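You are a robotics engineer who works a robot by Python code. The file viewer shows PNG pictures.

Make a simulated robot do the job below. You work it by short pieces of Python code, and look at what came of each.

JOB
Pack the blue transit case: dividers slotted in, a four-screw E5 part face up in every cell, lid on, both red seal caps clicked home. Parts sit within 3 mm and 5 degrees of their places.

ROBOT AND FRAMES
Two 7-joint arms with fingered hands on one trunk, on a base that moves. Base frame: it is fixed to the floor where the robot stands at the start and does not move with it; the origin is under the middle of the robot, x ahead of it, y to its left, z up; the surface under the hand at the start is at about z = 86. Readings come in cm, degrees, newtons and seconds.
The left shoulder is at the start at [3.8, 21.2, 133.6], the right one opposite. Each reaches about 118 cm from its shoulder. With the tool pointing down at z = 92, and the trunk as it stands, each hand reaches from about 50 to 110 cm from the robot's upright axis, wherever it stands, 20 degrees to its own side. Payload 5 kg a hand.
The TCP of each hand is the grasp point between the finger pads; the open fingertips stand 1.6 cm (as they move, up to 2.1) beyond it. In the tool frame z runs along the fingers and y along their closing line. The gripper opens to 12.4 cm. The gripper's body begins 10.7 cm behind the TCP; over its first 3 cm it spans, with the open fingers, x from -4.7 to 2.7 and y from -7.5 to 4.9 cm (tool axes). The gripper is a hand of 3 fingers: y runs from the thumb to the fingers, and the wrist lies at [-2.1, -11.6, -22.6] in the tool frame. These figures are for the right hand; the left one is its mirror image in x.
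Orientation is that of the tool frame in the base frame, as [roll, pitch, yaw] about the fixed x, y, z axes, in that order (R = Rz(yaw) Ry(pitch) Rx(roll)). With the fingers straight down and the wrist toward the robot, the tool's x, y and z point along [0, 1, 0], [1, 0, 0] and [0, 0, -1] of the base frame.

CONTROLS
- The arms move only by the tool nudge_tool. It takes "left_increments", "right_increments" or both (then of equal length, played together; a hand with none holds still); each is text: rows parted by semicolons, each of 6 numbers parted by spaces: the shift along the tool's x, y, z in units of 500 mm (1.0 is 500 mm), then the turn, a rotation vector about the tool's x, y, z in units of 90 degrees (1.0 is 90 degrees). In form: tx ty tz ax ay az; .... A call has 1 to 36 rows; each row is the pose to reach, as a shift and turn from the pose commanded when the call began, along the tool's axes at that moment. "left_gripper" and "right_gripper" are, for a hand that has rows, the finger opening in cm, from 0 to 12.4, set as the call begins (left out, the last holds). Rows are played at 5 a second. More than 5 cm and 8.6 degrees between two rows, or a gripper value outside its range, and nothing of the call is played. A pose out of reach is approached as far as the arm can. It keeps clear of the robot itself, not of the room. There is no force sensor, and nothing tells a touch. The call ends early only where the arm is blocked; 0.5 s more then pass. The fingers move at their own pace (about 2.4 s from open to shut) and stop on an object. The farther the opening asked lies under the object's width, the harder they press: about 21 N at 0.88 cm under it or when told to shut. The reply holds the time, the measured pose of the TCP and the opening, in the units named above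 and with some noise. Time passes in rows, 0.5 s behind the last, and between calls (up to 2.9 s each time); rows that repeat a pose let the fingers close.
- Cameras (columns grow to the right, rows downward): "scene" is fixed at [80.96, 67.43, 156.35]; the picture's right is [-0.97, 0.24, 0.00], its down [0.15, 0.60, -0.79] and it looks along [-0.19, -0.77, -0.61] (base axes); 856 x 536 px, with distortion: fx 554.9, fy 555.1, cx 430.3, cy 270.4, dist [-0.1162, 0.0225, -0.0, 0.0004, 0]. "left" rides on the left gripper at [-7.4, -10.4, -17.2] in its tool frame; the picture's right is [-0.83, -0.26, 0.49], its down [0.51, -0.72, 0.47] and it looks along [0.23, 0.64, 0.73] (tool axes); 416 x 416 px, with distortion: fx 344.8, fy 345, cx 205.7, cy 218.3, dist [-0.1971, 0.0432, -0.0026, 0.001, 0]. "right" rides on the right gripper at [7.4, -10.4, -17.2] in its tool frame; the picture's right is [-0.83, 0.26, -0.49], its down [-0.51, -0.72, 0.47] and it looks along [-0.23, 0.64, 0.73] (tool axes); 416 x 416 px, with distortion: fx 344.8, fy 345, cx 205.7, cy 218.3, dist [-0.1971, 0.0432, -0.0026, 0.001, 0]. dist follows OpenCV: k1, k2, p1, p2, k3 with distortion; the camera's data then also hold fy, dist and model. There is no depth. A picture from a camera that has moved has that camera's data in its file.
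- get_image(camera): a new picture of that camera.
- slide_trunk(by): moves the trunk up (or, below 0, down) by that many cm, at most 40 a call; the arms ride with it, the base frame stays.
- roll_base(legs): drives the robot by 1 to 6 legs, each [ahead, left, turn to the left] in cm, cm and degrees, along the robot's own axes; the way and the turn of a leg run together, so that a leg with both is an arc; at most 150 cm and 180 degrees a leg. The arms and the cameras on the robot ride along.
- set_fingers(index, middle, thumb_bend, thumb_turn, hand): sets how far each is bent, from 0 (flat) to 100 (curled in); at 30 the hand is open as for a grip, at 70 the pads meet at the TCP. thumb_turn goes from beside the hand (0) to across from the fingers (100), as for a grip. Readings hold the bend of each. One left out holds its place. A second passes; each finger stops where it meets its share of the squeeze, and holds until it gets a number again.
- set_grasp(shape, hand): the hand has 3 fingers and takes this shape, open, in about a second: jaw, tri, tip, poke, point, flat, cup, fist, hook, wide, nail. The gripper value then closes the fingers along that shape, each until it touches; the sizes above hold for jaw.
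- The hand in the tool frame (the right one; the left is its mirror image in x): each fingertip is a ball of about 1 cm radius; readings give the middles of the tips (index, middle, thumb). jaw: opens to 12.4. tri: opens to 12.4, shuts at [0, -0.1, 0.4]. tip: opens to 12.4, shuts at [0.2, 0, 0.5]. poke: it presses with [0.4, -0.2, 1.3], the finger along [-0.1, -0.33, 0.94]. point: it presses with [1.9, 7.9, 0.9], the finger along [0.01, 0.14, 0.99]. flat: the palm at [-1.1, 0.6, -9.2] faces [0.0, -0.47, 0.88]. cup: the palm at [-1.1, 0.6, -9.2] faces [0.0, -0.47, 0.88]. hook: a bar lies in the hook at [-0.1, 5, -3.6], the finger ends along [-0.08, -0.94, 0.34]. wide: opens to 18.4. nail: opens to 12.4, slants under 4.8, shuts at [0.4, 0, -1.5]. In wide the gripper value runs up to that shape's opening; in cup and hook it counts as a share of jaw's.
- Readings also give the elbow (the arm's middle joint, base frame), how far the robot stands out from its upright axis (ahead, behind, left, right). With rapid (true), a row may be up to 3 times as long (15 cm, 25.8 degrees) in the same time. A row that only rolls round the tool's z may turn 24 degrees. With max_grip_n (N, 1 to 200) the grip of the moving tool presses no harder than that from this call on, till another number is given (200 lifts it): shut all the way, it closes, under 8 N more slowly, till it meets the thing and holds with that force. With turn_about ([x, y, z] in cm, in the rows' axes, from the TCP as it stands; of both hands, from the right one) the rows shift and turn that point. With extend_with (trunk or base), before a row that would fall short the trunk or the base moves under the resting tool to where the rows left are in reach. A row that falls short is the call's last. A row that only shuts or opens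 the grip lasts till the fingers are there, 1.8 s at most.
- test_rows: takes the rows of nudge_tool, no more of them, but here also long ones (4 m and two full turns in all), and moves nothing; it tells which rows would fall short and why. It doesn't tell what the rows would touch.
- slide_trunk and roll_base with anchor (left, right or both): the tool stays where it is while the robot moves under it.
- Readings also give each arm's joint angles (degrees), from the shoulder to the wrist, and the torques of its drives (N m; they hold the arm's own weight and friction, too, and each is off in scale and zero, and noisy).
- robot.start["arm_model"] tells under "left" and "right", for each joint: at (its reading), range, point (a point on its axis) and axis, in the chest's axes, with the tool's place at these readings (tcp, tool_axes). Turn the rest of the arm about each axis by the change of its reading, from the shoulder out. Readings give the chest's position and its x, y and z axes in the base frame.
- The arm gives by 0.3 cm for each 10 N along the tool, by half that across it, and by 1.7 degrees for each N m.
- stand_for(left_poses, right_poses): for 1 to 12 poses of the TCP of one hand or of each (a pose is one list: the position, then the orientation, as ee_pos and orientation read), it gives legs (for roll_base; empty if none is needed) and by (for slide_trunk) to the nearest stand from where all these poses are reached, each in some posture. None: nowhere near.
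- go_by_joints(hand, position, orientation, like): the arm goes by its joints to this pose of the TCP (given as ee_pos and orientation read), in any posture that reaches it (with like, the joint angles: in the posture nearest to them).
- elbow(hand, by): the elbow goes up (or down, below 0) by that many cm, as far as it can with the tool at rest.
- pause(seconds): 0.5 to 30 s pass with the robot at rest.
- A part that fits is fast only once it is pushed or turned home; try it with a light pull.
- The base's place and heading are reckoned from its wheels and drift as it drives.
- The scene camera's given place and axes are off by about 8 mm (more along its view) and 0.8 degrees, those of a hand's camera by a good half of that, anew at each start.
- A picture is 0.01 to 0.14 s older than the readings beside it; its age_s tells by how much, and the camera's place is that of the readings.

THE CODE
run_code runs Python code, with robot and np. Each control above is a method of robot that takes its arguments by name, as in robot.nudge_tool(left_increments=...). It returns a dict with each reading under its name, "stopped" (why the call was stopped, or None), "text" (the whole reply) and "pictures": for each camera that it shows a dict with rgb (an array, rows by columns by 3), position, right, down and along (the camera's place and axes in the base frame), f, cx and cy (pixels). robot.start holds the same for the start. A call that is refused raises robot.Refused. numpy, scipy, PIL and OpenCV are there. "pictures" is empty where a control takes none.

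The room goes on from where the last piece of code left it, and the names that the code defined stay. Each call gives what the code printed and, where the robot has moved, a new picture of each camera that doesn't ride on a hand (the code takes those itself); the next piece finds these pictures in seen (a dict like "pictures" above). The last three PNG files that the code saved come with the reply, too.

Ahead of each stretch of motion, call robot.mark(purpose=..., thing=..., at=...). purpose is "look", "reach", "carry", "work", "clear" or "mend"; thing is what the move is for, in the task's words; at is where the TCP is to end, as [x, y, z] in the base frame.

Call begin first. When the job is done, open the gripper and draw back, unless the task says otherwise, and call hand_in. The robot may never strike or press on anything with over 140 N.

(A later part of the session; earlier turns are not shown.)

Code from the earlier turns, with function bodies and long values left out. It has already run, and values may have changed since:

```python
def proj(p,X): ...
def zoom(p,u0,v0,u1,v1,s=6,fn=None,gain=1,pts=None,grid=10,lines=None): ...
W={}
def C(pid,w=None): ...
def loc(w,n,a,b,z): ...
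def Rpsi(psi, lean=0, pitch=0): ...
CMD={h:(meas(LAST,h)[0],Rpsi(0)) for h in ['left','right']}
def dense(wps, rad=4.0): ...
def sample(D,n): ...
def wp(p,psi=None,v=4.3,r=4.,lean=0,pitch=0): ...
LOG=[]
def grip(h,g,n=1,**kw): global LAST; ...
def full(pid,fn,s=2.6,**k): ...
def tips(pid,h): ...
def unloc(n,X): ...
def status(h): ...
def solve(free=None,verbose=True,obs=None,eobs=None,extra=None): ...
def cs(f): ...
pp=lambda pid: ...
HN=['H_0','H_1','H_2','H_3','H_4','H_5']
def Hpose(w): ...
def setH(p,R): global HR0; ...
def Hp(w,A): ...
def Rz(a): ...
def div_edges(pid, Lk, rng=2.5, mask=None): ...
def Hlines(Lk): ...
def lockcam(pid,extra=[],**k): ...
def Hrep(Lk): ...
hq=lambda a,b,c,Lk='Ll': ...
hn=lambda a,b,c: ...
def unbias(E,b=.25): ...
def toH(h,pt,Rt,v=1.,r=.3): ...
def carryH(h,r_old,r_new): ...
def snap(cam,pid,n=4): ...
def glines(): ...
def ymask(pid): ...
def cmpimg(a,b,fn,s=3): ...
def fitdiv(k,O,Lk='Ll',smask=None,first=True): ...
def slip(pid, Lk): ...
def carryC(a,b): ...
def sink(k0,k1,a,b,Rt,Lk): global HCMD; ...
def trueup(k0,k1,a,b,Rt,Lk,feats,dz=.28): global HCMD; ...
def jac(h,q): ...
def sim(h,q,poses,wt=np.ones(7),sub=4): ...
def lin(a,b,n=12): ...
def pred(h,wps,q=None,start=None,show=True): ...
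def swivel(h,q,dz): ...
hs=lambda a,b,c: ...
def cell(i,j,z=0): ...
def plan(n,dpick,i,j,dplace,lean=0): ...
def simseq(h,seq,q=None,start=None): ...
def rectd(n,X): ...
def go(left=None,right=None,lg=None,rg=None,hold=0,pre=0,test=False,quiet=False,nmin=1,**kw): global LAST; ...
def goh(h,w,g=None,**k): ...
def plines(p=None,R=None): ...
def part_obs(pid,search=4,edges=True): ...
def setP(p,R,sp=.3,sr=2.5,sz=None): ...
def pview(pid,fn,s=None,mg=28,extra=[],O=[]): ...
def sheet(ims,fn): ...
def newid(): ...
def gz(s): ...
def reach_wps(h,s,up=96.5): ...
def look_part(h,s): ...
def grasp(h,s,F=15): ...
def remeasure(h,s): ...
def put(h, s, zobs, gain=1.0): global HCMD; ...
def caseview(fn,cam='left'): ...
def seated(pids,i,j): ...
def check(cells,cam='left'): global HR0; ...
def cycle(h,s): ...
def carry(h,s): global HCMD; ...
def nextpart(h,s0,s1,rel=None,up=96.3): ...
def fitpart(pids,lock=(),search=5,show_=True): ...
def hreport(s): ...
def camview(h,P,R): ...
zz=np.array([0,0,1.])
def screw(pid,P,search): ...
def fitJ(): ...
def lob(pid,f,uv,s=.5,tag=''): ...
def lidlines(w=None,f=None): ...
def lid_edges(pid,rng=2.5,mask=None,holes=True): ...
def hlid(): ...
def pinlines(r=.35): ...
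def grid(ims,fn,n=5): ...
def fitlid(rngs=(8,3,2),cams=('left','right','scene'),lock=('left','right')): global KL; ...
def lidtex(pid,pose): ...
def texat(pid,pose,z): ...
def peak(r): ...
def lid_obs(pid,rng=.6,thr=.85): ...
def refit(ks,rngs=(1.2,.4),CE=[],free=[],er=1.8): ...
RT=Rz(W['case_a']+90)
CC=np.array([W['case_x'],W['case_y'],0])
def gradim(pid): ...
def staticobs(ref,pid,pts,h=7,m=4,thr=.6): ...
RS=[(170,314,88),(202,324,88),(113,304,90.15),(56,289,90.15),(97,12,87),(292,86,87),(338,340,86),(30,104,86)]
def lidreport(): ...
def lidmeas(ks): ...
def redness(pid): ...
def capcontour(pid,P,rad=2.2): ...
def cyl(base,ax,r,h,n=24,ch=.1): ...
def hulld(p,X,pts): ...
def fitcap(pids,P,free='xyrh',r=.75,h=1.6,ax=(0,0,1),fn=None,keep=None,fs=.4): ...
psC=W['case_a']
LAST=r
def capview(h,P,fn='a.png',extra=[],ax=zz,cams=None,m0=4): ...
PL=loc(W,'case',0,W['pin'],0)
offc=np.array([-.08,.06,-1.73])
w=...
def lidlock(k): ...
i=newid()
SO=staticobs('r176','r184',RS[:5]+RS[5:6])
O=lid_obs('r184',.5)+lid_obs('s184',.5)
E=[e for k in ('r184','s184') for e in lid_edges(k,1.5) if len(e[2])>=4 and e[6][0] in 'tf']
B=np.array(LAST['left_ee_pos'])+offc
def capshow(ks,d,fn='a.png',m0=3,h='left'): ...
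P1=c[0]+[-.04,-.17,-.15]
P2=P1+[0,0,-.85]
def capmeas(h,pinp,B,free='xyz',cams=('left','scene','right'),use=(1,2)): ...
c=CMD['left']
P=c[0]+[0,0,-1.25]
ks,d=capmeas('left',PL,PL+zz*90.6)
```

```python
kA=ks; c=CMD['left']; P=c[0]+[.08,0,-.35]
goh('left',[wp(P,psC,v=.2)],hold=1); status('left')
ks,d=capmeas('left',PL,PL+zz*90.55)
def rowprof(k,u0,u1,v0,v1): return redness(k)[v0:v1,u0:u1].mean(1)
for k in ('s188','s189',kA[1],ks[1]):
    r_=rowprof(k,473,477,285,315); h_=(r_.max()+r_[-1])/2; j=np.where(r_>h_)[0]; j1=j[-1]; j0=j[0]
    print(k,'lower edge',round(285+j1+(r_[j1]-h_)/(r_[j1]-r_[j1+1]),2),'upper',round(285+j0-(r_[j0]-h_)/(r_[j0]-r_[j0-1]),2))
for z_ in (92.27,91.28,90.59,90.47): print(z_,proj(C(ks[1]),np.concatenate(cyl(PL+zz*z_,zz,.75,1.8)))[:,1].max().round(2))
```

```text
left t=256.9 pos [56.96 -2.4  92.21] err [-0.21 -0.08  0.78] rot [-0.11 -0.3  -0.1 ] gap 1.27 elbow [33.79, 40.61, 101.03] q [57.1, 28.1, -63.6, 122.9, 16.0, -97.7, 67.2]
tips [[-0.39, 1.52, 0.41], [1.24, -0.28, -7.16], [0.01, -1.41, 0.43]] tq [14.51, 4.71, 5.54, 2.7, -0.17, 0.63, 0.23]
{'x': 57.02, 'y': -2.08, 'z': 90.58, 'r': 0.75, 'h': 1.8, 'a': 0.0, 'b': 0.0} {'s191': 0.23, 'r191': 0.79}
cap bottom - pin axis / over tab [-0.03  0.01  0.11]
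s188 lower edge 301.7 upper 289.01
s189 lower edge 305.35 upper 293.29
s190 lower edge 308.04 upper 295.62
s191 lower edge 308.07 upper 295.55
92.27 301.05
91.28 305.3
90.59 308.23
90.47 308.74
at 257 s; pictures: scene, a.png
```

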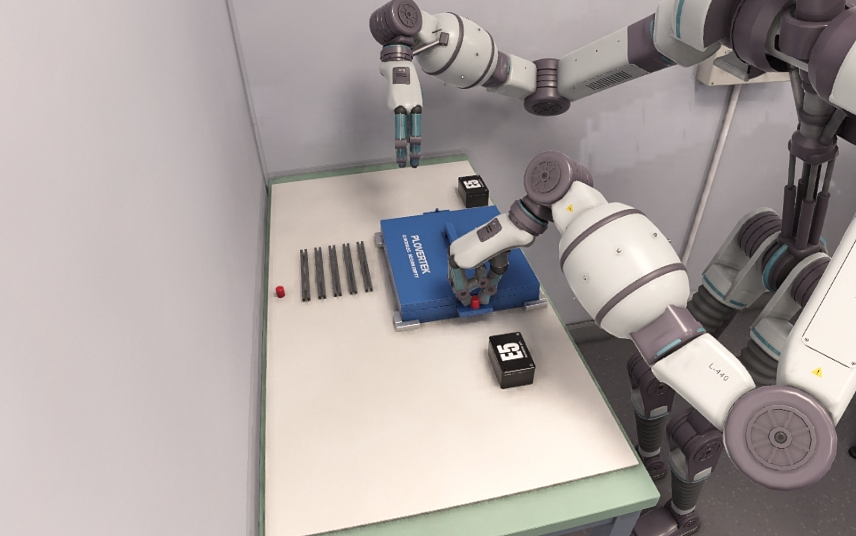

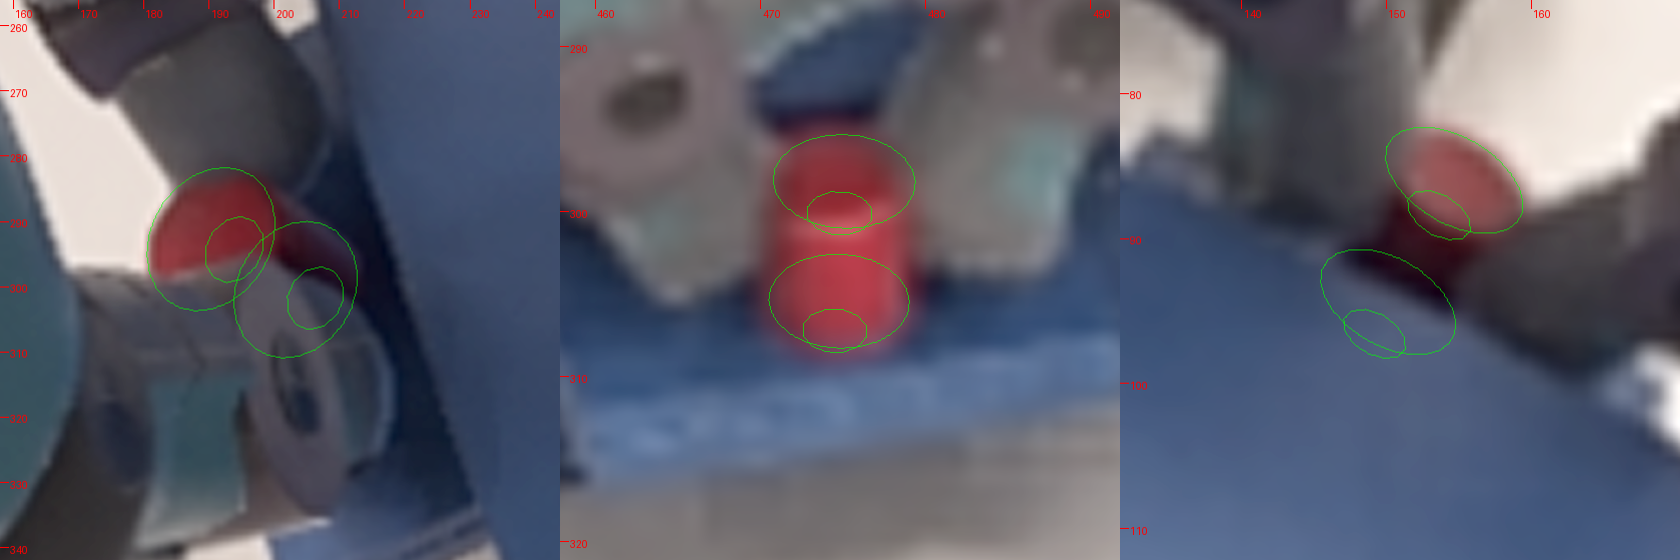

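```python
c=CMD['left']; P=np.array([c[0][0]-.05,c[0][1],92.52])
goh('left',[wp(P,psC,v=.35)],hold=1); status('left')
ks,d=capmeas('left',PL,PL+zz*90.6)
def capedges(k):
    r_=rowprof(k,473,477,285,315); h_=(r_.max()+r_[-1])/2; j=np.where(r_>h_)[0]; j1=j[-1]; j0=j[0]
    print(k,'lower edge',round(285+j1+(r_[j1]-h_)/(r_[j1]-r_[j1+1]),2),'upper',round(285+j0-(r_[j0]-h_)/(r_[j0]-r_[j0-1]),2))
capedges(ks[1])
```

```text
left t=258.0 pos [56.97 -2.33 92.31] err [-0.15 -0.01 -0.21] rot [ 0.1 -0.  -0.1] gap 1.32 elbow [33.92, 40.77, 101.43] q [57.3, 28.0, -63.3, 123.1, 16.4, -98.4, 67.0]
tips [[-0.44, 1.38, 0.37], [1.24, -0.28, -7.16], [-0.06, -1.38, 0.33]] tq [21.82, 1.59, 11.09, 9.04, -2.4, 1.7, 0.35]
{'x': 57.03, 'y': -2.01, 'z': 90.62, 'r': 0.75, 'h': 1.8, 'a': 0.0, 'b': 0.0} {'s192': 0.27, 'r192': 1.11}
cap bottom - pin axis / over tab [-0.01  0.08  0.15]
s192 lower edge 308.12 upper 295.61
at 258 s; pictures: scene, a.png
```

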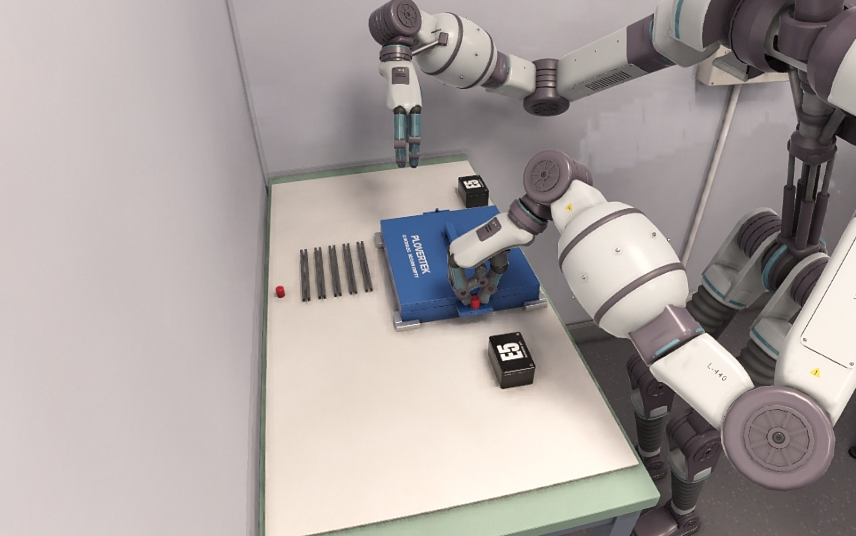

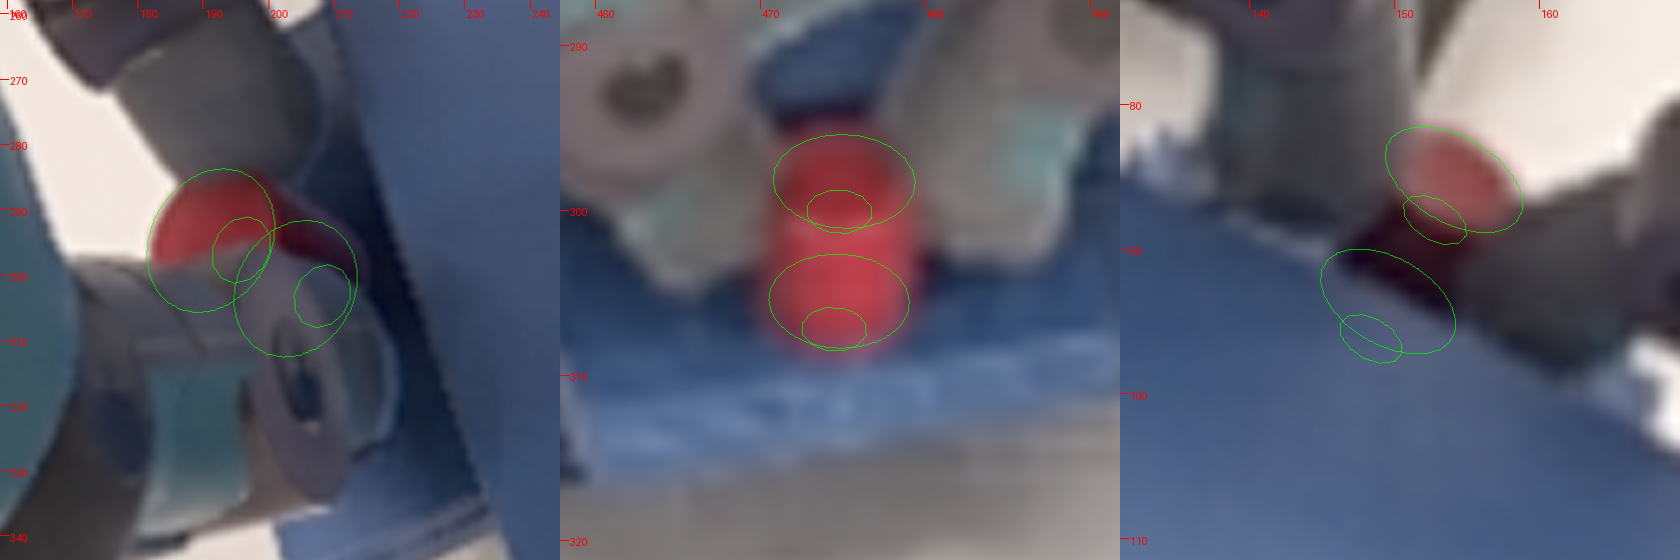

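```python
PR=loc(W,'case',0,-W['pin'],0); C1=np.array([90.95,-18.2,0]); c=CMD['right']
for ps,ln in ((80,-15),(75,-12),(70,-15),(60,-15)):
    R=Rpsi(ps,ln); print(ps,ln,'tool z',R[:,2].round(2),'knuckle x',(C1+R@[-3.7,5.3,-6])[0].round(1),'index knuckle',(C1+R@[-1,6,-3])[0].round(1))
    w=[wp(C1+[-3,0,100],R),wp(C1+zz*88.8,R)]; pred('right',w)
    R2=Rpsi(psC,ln); pred('right',w+[wp(C1+[-2,0,97],R),wp(PR+zz*97,R2),wp(PR+zz*92,R2)])
print([(r['right_ee_pos'],r['right_orientation'],r['stands out'][0]) for r in LOG if r['stands out'][0]>90][:12])
```

```text
80 -15 tool z [ 0.25 -0.04 -0.97] knuckle x 93.9 index knuckle 92.2
right 13 rows; q end [ 67.  19. -28.  55.  64. -73. -77.] margins [102.  42. 119.  42.  77.  16.  95.] elbow end [ 42. -35. 107.] y -56..-35 zmin 106; wrist end [ 85. -29. 111.] xmax 85 ymin -48 err 0.0
right 25 rows; q end [ 21.  36. -10. 129.  12. -93.  21.] margins [ 87.  43. 119.  13.  77.  16.  98.] elbow end [ 10. -49.  95.] y -56..-36 zmin 95; wrist end [ 45. -29. 114.] xmax 85 ymin -48 err 0.0
75 -12 tool z [ 0.2  -0.05 -0.98] knuckle x 94.6 index knuckle 92.8
right 13 rows; q end [ 68.  19. -28.  55.  63. -73. -71.] margins [102.  42. 119.  42.  77.  16. 101.] elbow end [ 42. -35. 108.] y -56..-35 zmin 106; wrist end [ 85. -29. 111.] xmax 85 ymin -48 err 0.0
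right 24 rows; q end [ 20.  37.  -9. 129.  15. -91.  23.] margins [ 86.  43. 119.  13.  77.  16. 104.] elbow end [ 10. -50.  96.] y -56..-36 zmin 96; wrist end [ 45. -30. 114.] xmax 85 ymin -48 err 0.0
70 -15 tool z [ 0.24 -0.09 -0.97] knuckle x 94.7 index knuckle 93.2
right 13 rows; q end [ 65.  20. -28.  61.  59. -69. -64.] margins [104.  43. 119.  42.  77.  17. 108.] elbow end [ 40. -36. 106.] y -56..-36 zmin 106; wrist end [ 83. -28. 111.] xmax 83 ymin -48 err 0.0
right 24 rows; q end [ 21.  37. -11. 129.  12. -93.  22.] margins [ 87.  44. 119.  13.  77.  17. 111.] elbow end [ 10. -49.  95.] y -56..-37 zmin 95; wrist end [ 45. -29. 114.] xmax 83 ymin -48 err 0.0
60 -15 tool z [ 0.22 -0.13 -0.97] knuckle x 95.4 index knuckle 94.1
right 13 rows; q end [ 63.  20. -28.  65.  52. -66. -51.] margins [106.  43. 119.  42.  77.  17. 121.] elbow end [ 39. -36. 105.] y -56..-36 zmin 105; wrist end [ 82. -26. 111.] xmax 82 ymin -48 err 0.0
right 23 rows; q end [ 21.  37. -11. 129.  12. -93.  22.] margins [ 87.  44. 119.  13.  77.  17. 122.] elbow end [ 11. -50.  96.] y -56..-37 zmin 96; wrist end [ 45. -29. 114.] xmax 81 ymin -48 err 0.0
[([86.03, -23.16, 89.49], [179.9, 0.0, 88.5], 92.6), ([86.01, -23.22, 89.6], [179.9, 0.0, 88.5], 92.2), ([87.29, -44.46, 94.27], [179.9, 10.0, 167.9], 91.7), ([87.36, -44.38, 90.46], [-180.0, 10.1, 167.9], 91.4), ([87.36, -44.38, 90.47], [-180.0, 10.1, 167.9], 91.3), ([88.1, -56.9, 94.37], [-179.7, -16.8, 0.6], 91.1), ([88.18, -56.74, 90.55], [-179.8, -16.8, 0.6], 91.1), ([88.18, -56.73, 90.53], [-179.8, -16.8, 0.6], 91.0), ([60.94, -36.65, 105.06], [179.9, 0.1, 168.0], 91.9), ([60.95, -36.67, 105.06], [179.8, 0.1, 168.0], 91.8), ([60.95, -36.68, 105.04], [179.8, 0.0, 168.0], 91.5)]
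at 258 s; pictures: none, as the robot has not moved
```

```python
R1=Rpsi(80,-15); tipo=np.array([.1,0,.42]); G1=C1+zz*88.42-R1@tipo
cl_=CMD['left']
robot.mark(purpose='clear',thing='red seal cap',at=[51,10,104])
go(left=[wp([cl_[0][0],cl_[0][1],99],psC,v=2.2,r=2.5),wp([51,10,104],-50)],lg=4.0,pre=2)
robot.mark(purpose='reach',thing='red seal cap',at=list(G1))
r=robot.set_grasp(shape='tip',hand='right'); LAST=r; LOG.append(r)
w=[wp(G1+[-3,-1,9.5],R1,v=3.8,r=4),wp(G1+[-.8,0,3.6],R1,v=1.8)]
pred('right',w); goh('right',w,3.4); print(LAST['stands out'],LAST['right_fingertips'])
ks=capview('right',C1+zz*W['zt'],m0=6); d=fitcap(ks[:1],C1+zz*W['zt'],'xy',r=.75,h=1.8); d2=fitcap(ks,C1+zz*W['zt'],'xyz',r=.75,h=1.8); capedges(ks[1]); full(ks[0],'b.png',2)
```

```text
left t=262.1 pos [ 50.93   9.99 104.01] err [-0.07 -0.01  0.01] rot [0.08 0.06 0.1 ] gap 4.33 elbow [26.55, 58.44, 114.14] q [61.8, 54.8, -50.2, 135.1, 61.5, -72.3, 19.2]
right 14 rows; q end [ 68.  20. -28.  60.  64. -76. -73.] margins [102.  43. 119.  42.  77.  16.  99.] elbow end [ 41. -36. 108.] y -56..-36 zmin 106; wrist end [ 84. -29. 115.] xmax 84 ymin -48 err 0.0
right t=266.3 pos [ 90.16 -18.22  92.39] err [ 0.02 -0.02 -0.06] rot [-0.17  0.13  0.05] gap 3.55 elbow [41.25, -36.41, 107.83] q [67.8, 20.5, -28.2, 60.3, 64.5, -76.4, -72.8]
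[93.2, 26.0, 67.6, 45.0] [[0.03, 2.71, 0.46], [-1.32, -0.35, -5.72], [-0.02, -2.8, 0.34]]
{'x': 90.98, 'y': -18.26, 'z': 87.06, 'r': 0.75, 'h': 1.8, 'a': 0.0, 'b': 0.0} {'r193': 0.17}
{'x': 91.02, 'y': -18.24, 'z': 87.01, 'r': 0.75, 'h': 1.8, 'a': 0.0, 'b': 0.0} {'r193': 0.18, 's193': 0.25}
s193 lower edge 307.64 upper 295.21
at 266 s; pictures: scene, a.png, b.png
```

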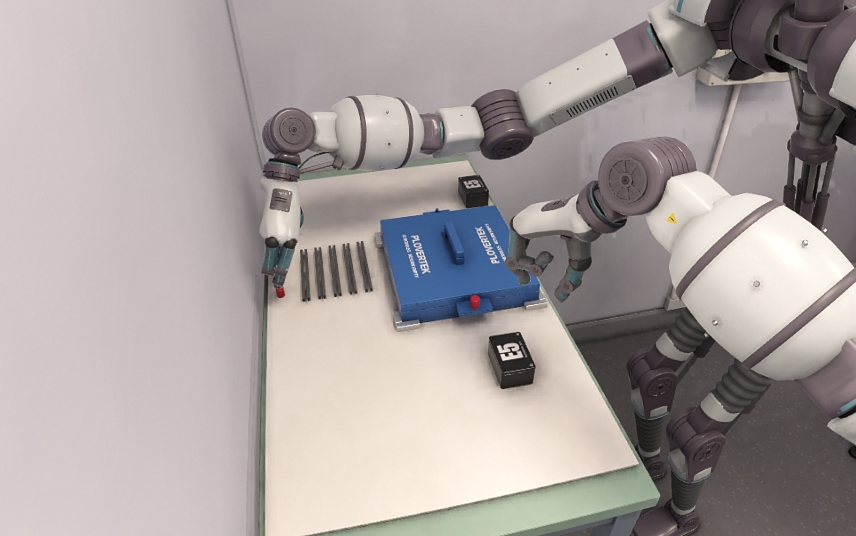

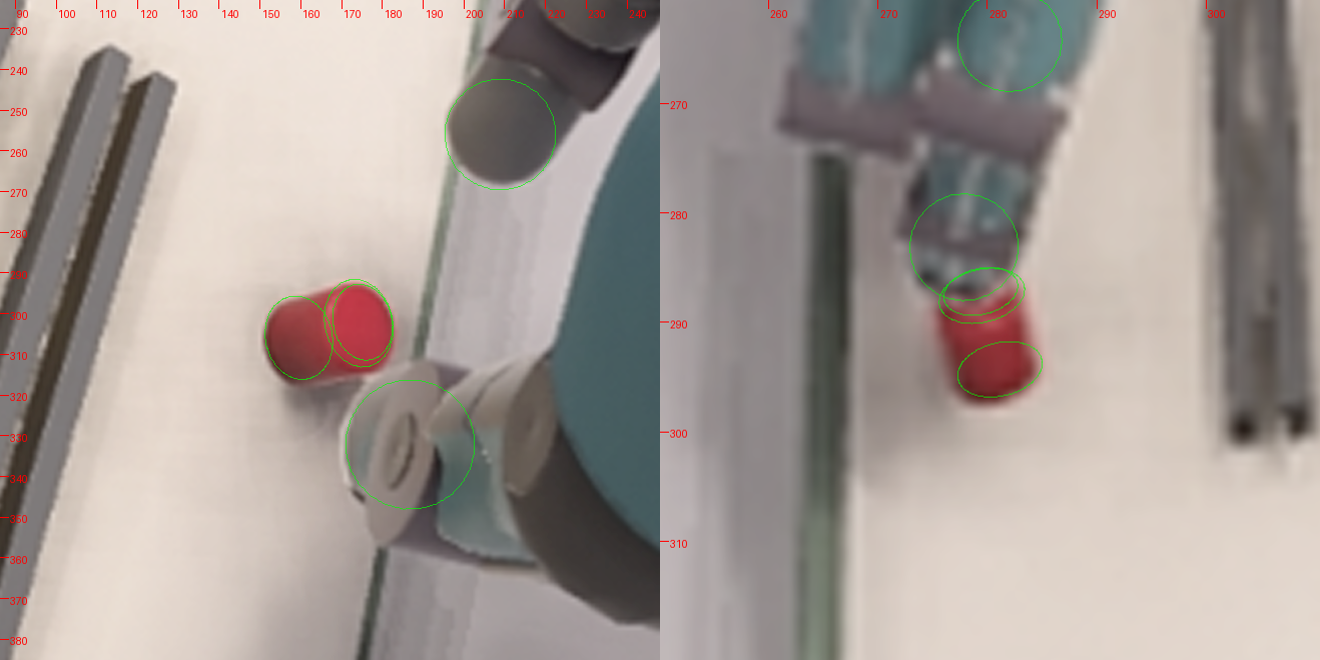

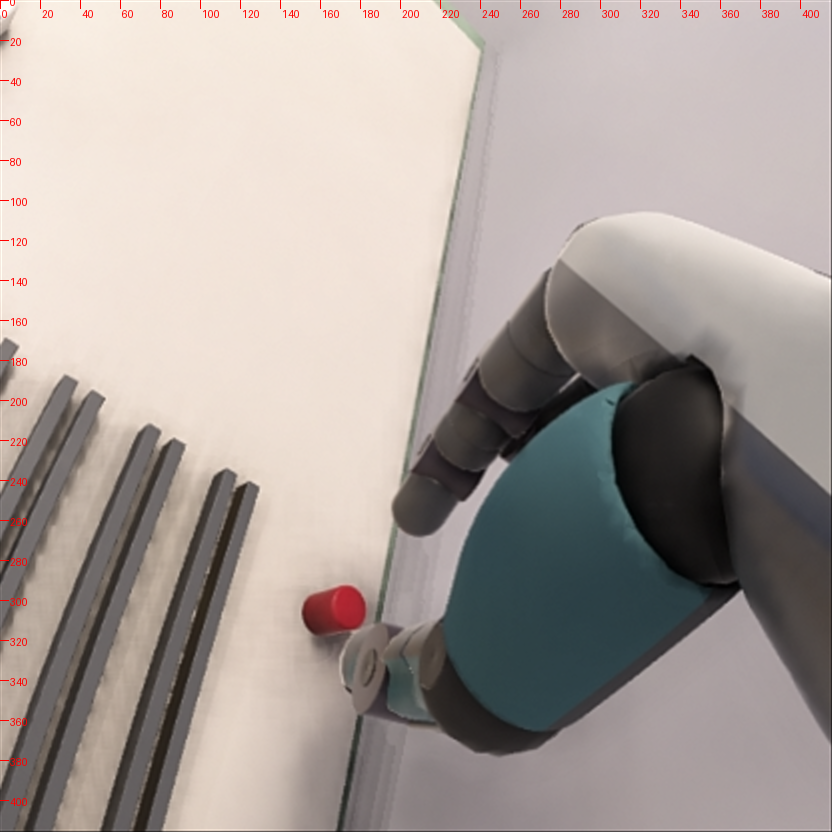

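```python
dC1=d2
ksL,dL=capmeas('left',PL,PL+zz*90.6,cams=('left','scene'),use=(0,1))
fitcap(ksL,PL+zz*90.6,'zhr',r=.75,h=1.8,fn='b.png'); fitcap(ksL[:1],PL+zz*90.6,'zhr',r=.75,h=1.8); fitcap(ksL[1:],PL+zz*90.6,'zhr',r=.75,h=1.8); fitcap(ksL,PL+zz*90.6,'xyzab',r=.75,h=1.8)
q=proj(C(ksL[0]),PL+zz*91.2); zoom(C(ksL[0]),q[0]-30,q[1]-30,q[0]+30,q[1]+30,14,'c.png',gain=1.4)
```

```text
{'x': 57.06, 'y': -2.04, 'z': 90.6, 'r': 0.75, 'h': 1.8, 'a': 0.0, 'b': 0.0} {'l194': 0.31, 's194': 0.16}
cap bottom - pin axis / over tab [0.01 0.05 0.13]
{'x': 57.05, 'y': -2.09, 'z': 90.51, 'r': 0.77, 'h': 1.88, 'a': 0.0, 'b': 0.0} {'l194': 0.28, 's194': 0.16}
{'x': 57.05, 'y': -2.09, 'z': 90.54, 'r': 0.81, 'h': 1.77, 'a': 0.0, 'b': 0.0} {'l194': 0.2}
{'x': 57.05, 'y': -2.09, 'z': 90.56, 'r': 0.76, 'h': 1.9, 'a': 0.0, 'b': 0.0} {'s194': 0.11}
{'x': 57.0, 'y': -1.97, 'z': 90.59, 'r': 0.75, 'h': 1.8, 'a': 0.05, 'b': -0.08} {'l194': 0.15, 's194': 0.22}
at 266 s; pictures: a.png, b.png, c.png
```

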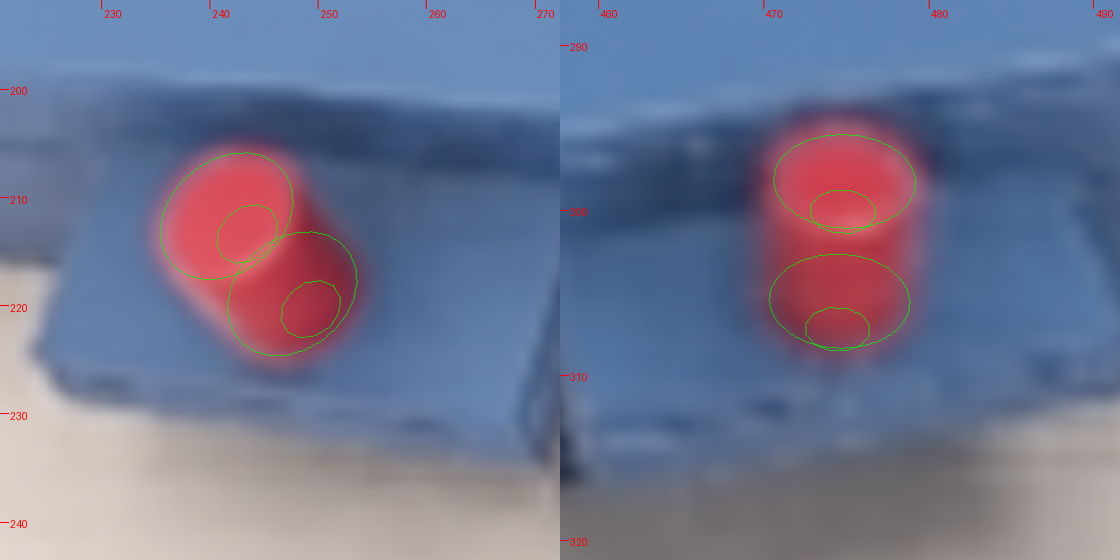

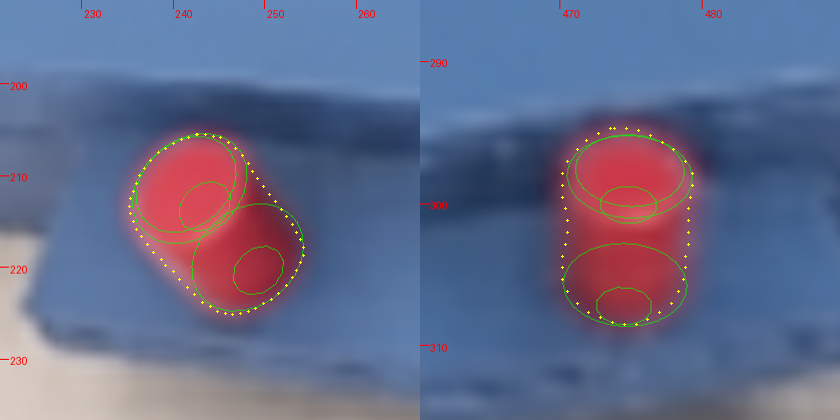

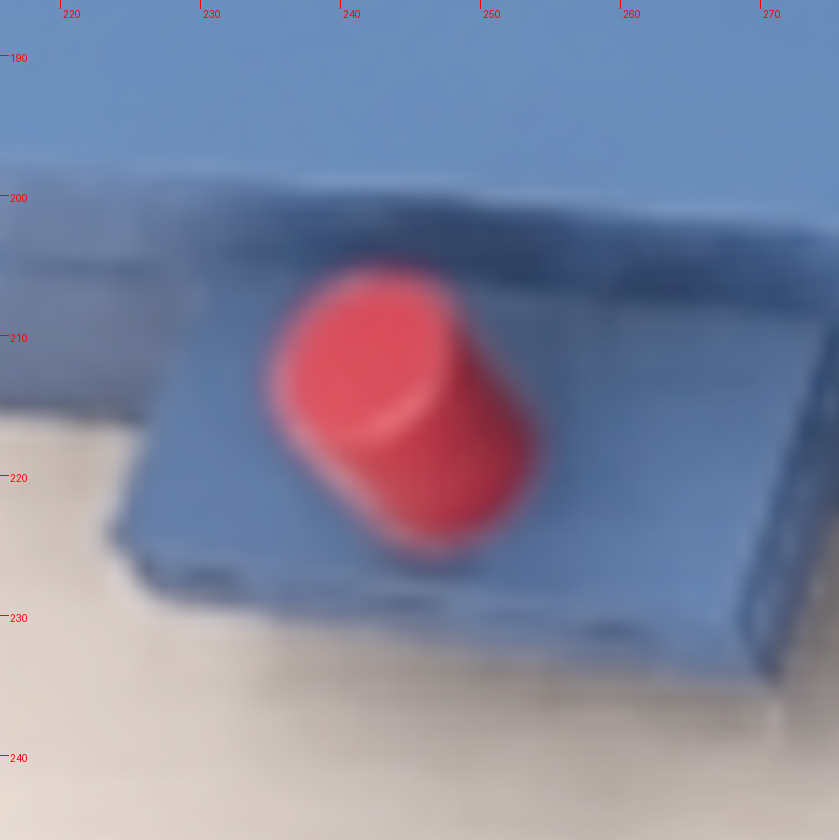

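```python
C1=np.array([90.99,-18.25,0]); tipo=np.array([.05,0,.42]); G1=C1+zz*88.42-R1@tipo
goh('right',[wp(G1+[0,0,1.7],R1,v=1.,r=.3),wp(G1+[0,0,.04],R1,v=.8)]); print(LAST['stands out'])
ks=capview('right',C1+zz*W['zt']); d=fitcap(ks[:1],C1+zz*W['zt'],'xy',r=.75,h=1.8); T=np.array(tips(ks[0],'right'))[[0,2]]; off=np.array([d['x'],d['y']])-T.mean(0)[:2]; print(T.round(2),off.round(2))
if abs(off[0])<.15 and abs(off[1])<.35:
    grip('right',0,max_grip_n=12)
    ks=capview('right',np.r_[d['x'],d['y'],W['zt']],'b.png')
```

```text
right t=267.7 pos [ 90.84 -18.14  88.84] err [-0.09  0.1  -0.04] rot [-0.19  0.03  0.05] gap 3.55 elbow [41.45, -35.32, 107.48] q [67.5, 19.1, -28.3, 55.6, 64.3, -73.6, -76.4]
[94.0, 26.0, 67.6, 43.8]
{'x': 91.14, 'y': -18.18, 'z': 87.06, 'r': 0.75, 'h': 1.8, 'a': 0.0, 'b': 0.0} {'r195': 0.59}
[[ 91.4  -15.49  88.38]
 [ 90.46 -20.92  88.53]] [0.21 0.02]
at 268 s; pictures: scene, a.png
```

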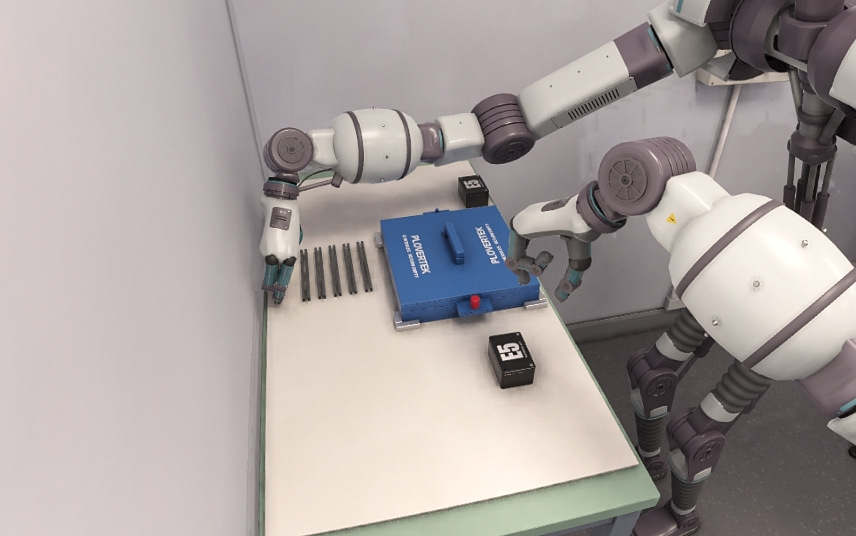

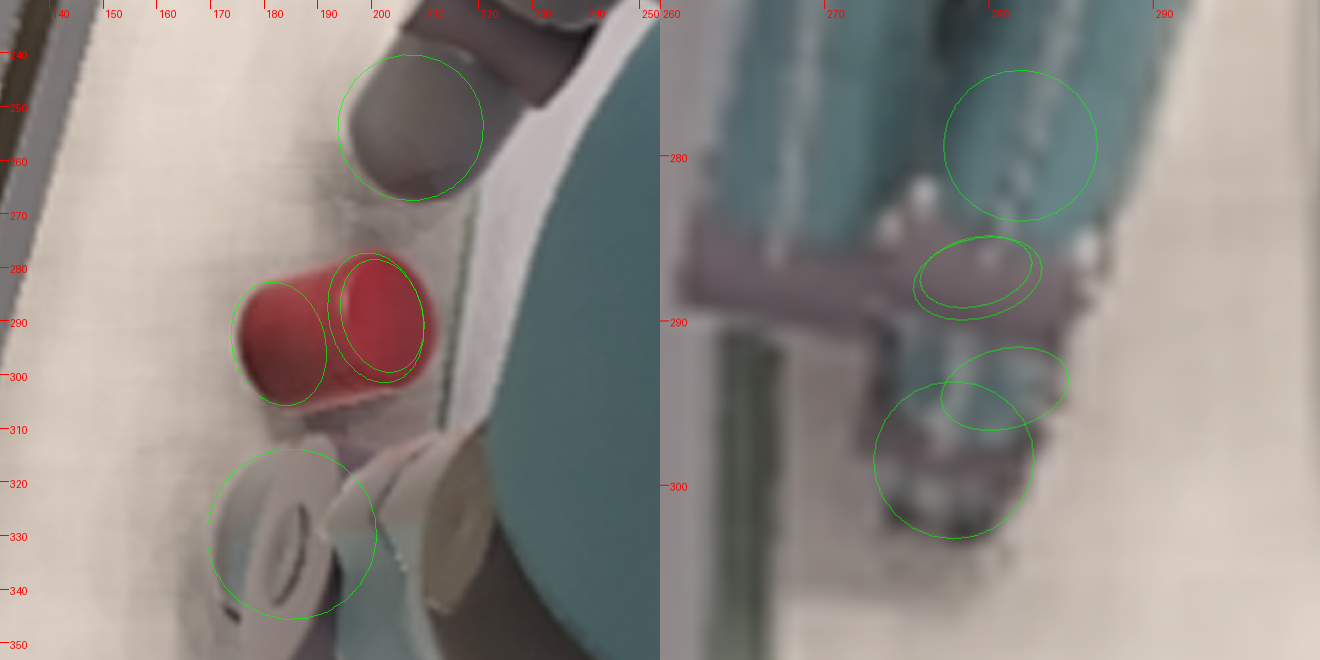

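```python
grip('right',0,max_grip_n=12)
ks=capview('right',np.r_[91.1,-18.2,W['zt']],'b.png'); print(ks)
R2=Rpsi(psC,-15); c=CMD['right']
offc=R2@R1.T@(np.array([91.04,-18.2,W['zt']])-np.array(LAST['right_ee_pos'])); print(offc)
P=PR+zz*92.35-offc
w=[wp(c[0]+[0,0,1.5],R1,v=1.,r=.4),wp(c[0]+[-1.5,0,8],R1,v=3,r=3),wp([P[0]+3,P[1]-1,97.5],R2,v=3.6,r=2.5),wp(P+[0,0,1.2],R2,v=1.6,r=.5),wp(P,R2,v=1.)]
pred('right',w)
# clearance of the fingertips to the lid's handle on the way
D=dense([c+(1,)]+w); pts=np.array([p_ for p_,_ in sample(D,60)]); hd=[np.array(unloc('case',p_)) for p_ in pts]; print(min(np.hypot(h_[0],max(abs(h_[1])-5.2,0)) for h_ in hd), min(h_[2] for h_ in hd if abs(h_[0])<17 and abs(h_[1])<15))
```

```text
right t=269.6 pos [ 90.82 -18.16  88.82] err [-0.11  0.08 -0.06] rot [-0.17  0.13  0.05] gap 1.39 elbow [41.45, -35.32, 107.48] q [67.5, 19.1, -28.3, 55.6, 64.3, -73.6, -76.4]
tips [[0.27, 1.33, 0.54], [-1.27, -0.43, -6.27], [-0.1, -1.69, 0.25]] [67.0, 96.0, 65.0, 100.0]
['r196', 's196']
[-0.0066541  -0.22350777 -1.76359076]
right 20 rows; q end [ 23.  36. -10. 131.  13. -96.  21.] margins [ 89.  42. 119.  13.  99.  17.  96.] elbow end [ 12. -49.  95.] y -49..-35 zmin 95; wrist end [ 45. -29. 116.] xmax 85 ymin -30 err 0.0
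9.93 97.21
at 270 s; pictures: scene, b.png
```

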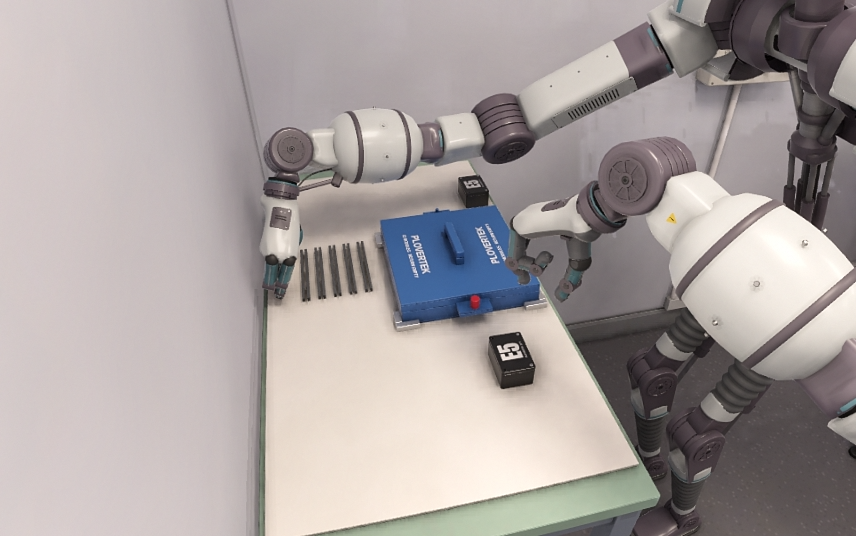

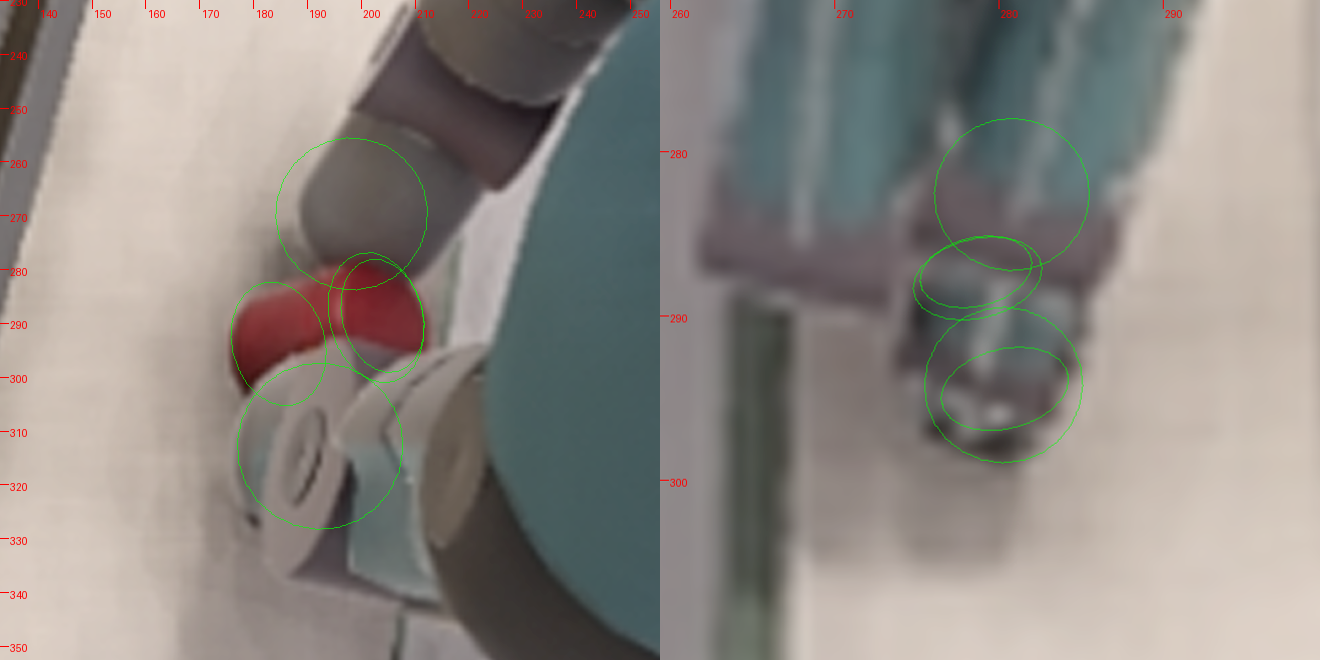

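```python
robot.mark(purpose='carry',thing='red seal cap',at=list(PR+zz*92.2))
goh('right',w); status('right'); print(LAST['stands out'])
ks,d=capmeas('right',PR,np.array(LAST['right_ee_pos'])+offc,cams=('right','scene','left'),use=(1,2)); full(ks[0],'b.png',2)
```

```text
right t=274.0 pos [ 56.37 -32.68  94.05] err [ 0.07 -0.11 -0.06] rot [ 0.1   0.09 -0.03] gap 1.35 elbow [11.53, -49.1, 95.29] q [22.6, 36.3, -10.0, 130.5, 13.0, -95.9, 20.8]
tips [[0.23, 1.34, 0.46], [-1.25, -0.14, -7.08], [0.16, -1.59, 0.24]] tq [24.3, 17.81, 13.5, 9.77, -0.4, 0.62, -0.16]
[61.9, 26.0, 67.6, 58.1]
{'x': 56.2, 'y': -32.75, 'z': 92.19, 'r': 0.75, 'h': 1.8, 'a': 0.0, 'b': 0.0} {'s197': 0.42, 'l197': 0.39}
cap bottom - pin axis / over tab [-0.1   0.04  1.72]
at 274 s; pictures: scene, a.png, b.png
```

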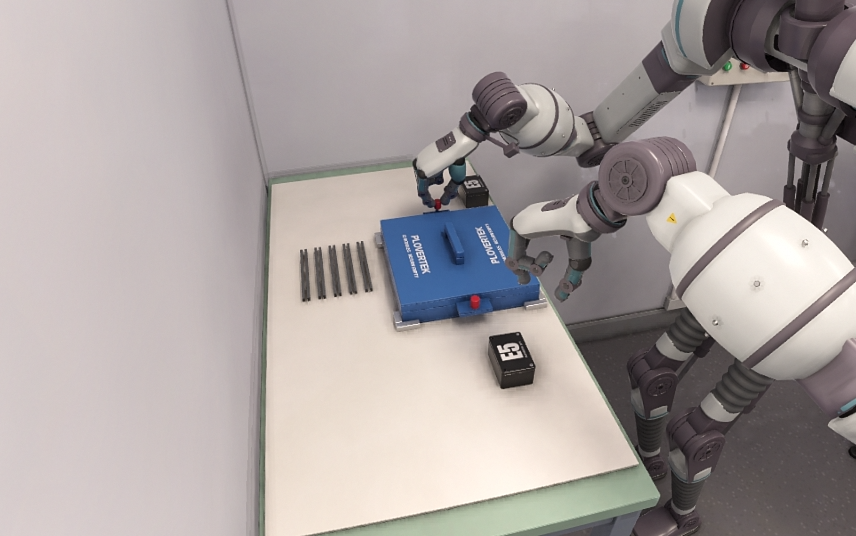

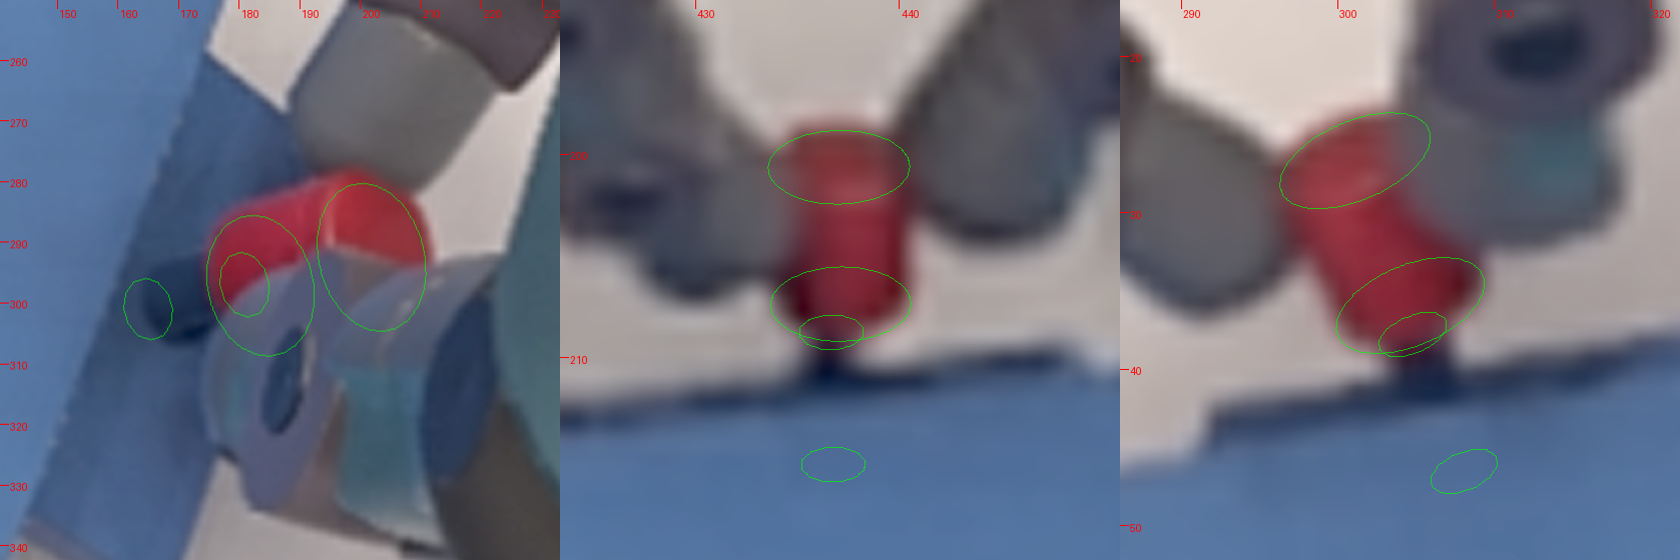

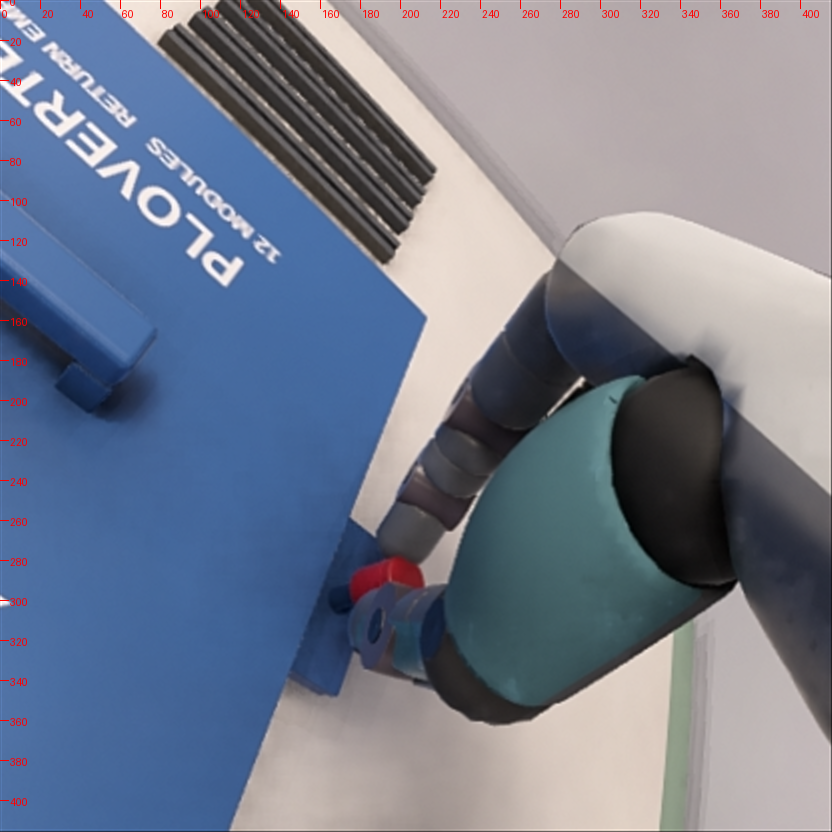

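```python
def keepf(k,v):
    if k[0]=='r': return v[:,1]<np.interp(v[:,0],[170,177,183,192,210,213],[301,297,290,287,287,292])
    if k[0]=='s': return (v[:,0]>436)|(v[:,1]>206)
    return (v[:,0]<301)|(v[:,1]>34)
B=np.array([d['x'],d['y'],d['z']])
for fr in ('xyz','xyzab'):
    d2=fitcap(ks,B,fr,r=.76,h=1.8,keep=keepf,fn='a.png'); print((np.array([d2['x'],d2['y'],d2['z']])-PR-zz*W['zp']).round(2))
```

```text
{'x': 56.26, 'y': -32.66, 'z': 92.29, 'r': 0.76, 'h': 1.8, 'a': 0.0, 'b': 0.0} {'r197': 0.25, 's197': 0.36, 'l197': 0.67}
[-0.04  0.13  0.46]
{'x': 56.23, 'y': -32.66, 'z': 92.29, 'r': 0.76, 'h': 1.8, 'a': 0.04, 'b': 0.0} {'r197': 0.15, 's197': 0.32, 'l197': 0.72}
[-0.06  0.13  0.46]
at 274 s; pictures: a.png
```

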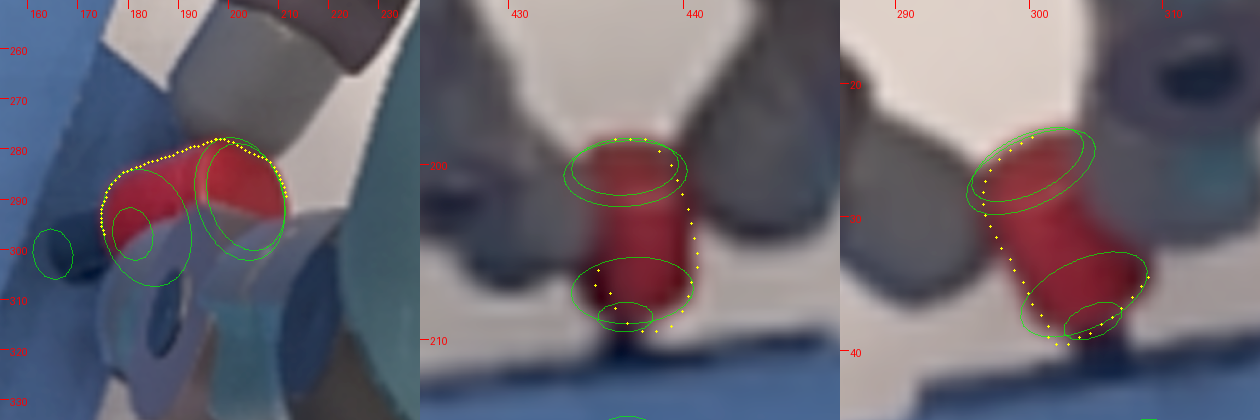

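```python
c=CMD['right']; P1=c[0]+[.06,-.1,-.15]; P2=P1+[0,0,-.85]
goh('right',[wp(P1,R2,v=.25,r=.03),wp(P2,R2,v=.3)]); status('right')
ks,d=capmeas('right',PR,PR+zz*91.3,cams=('right','scene','left'),use=(1,2))
def keepf(k,v):
    if k[0]=='r': return v[:,1]<np.interp(v[:,0],[170,177,183,192,210,213],[301,297,290,287,287,292])
    q=proj(C(k),PR+zz*(ZB+1.8))
    if k[0]=='s': return (v[:,0]>q[0]-1)&(v[:,1]<209.5)
    return (v[:,0]<q[0])&(v[:,1]<39.5)
ZB=91.3; d2=fitcap(ks,PR+zz*91.3,'xyz',r=.76,h=1.8,keep=keepf); print((np.array([d2['x'],d2['y'],d2['z']])-PR-zz*90.47).round(2)); capshow(ks,d2)
```

```text
right t=275.3 pos [ 56.35 -32.74  93.19] err [-0.01 -0.07  0.08] rot [0.1  0.09 0.07] gap 1.36 elbow [11.18, -48.99, 95.37] q [21.8, 36.2, -10.2, 129.8, 12.5, -94.6, 20.8]
tips [[0.23, 1.34, 0.46], [-1.25, -0.14, -7.08], [0.16, -1.59, 0.24]] tq [22.33, 19.96, 14.24, 9.37, -0.44, 0.61, -0.04]
{'x': 56.32, 'y': -32.84, 'z': 91.25, 'r': 0.75, 'h': 1.8, 'a': 0.0, 'b': 0.0} {'s198': 0.54, 'l198': 0.64}
cap bottom - pin axis / over tab [ 0.02 -0.05  0.78]
{'x': 56.3, 'y': -32.75, 'z': 91.28, 'r': 0.76, 'h': 1.8, 'a': 0.0, 'b': 0.0} {'r198': 0.34, 's198': 0.28, 'l198': 0.19}
[0.   0.04 0.81]
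at 275 s; pictures: scene, a.png
```

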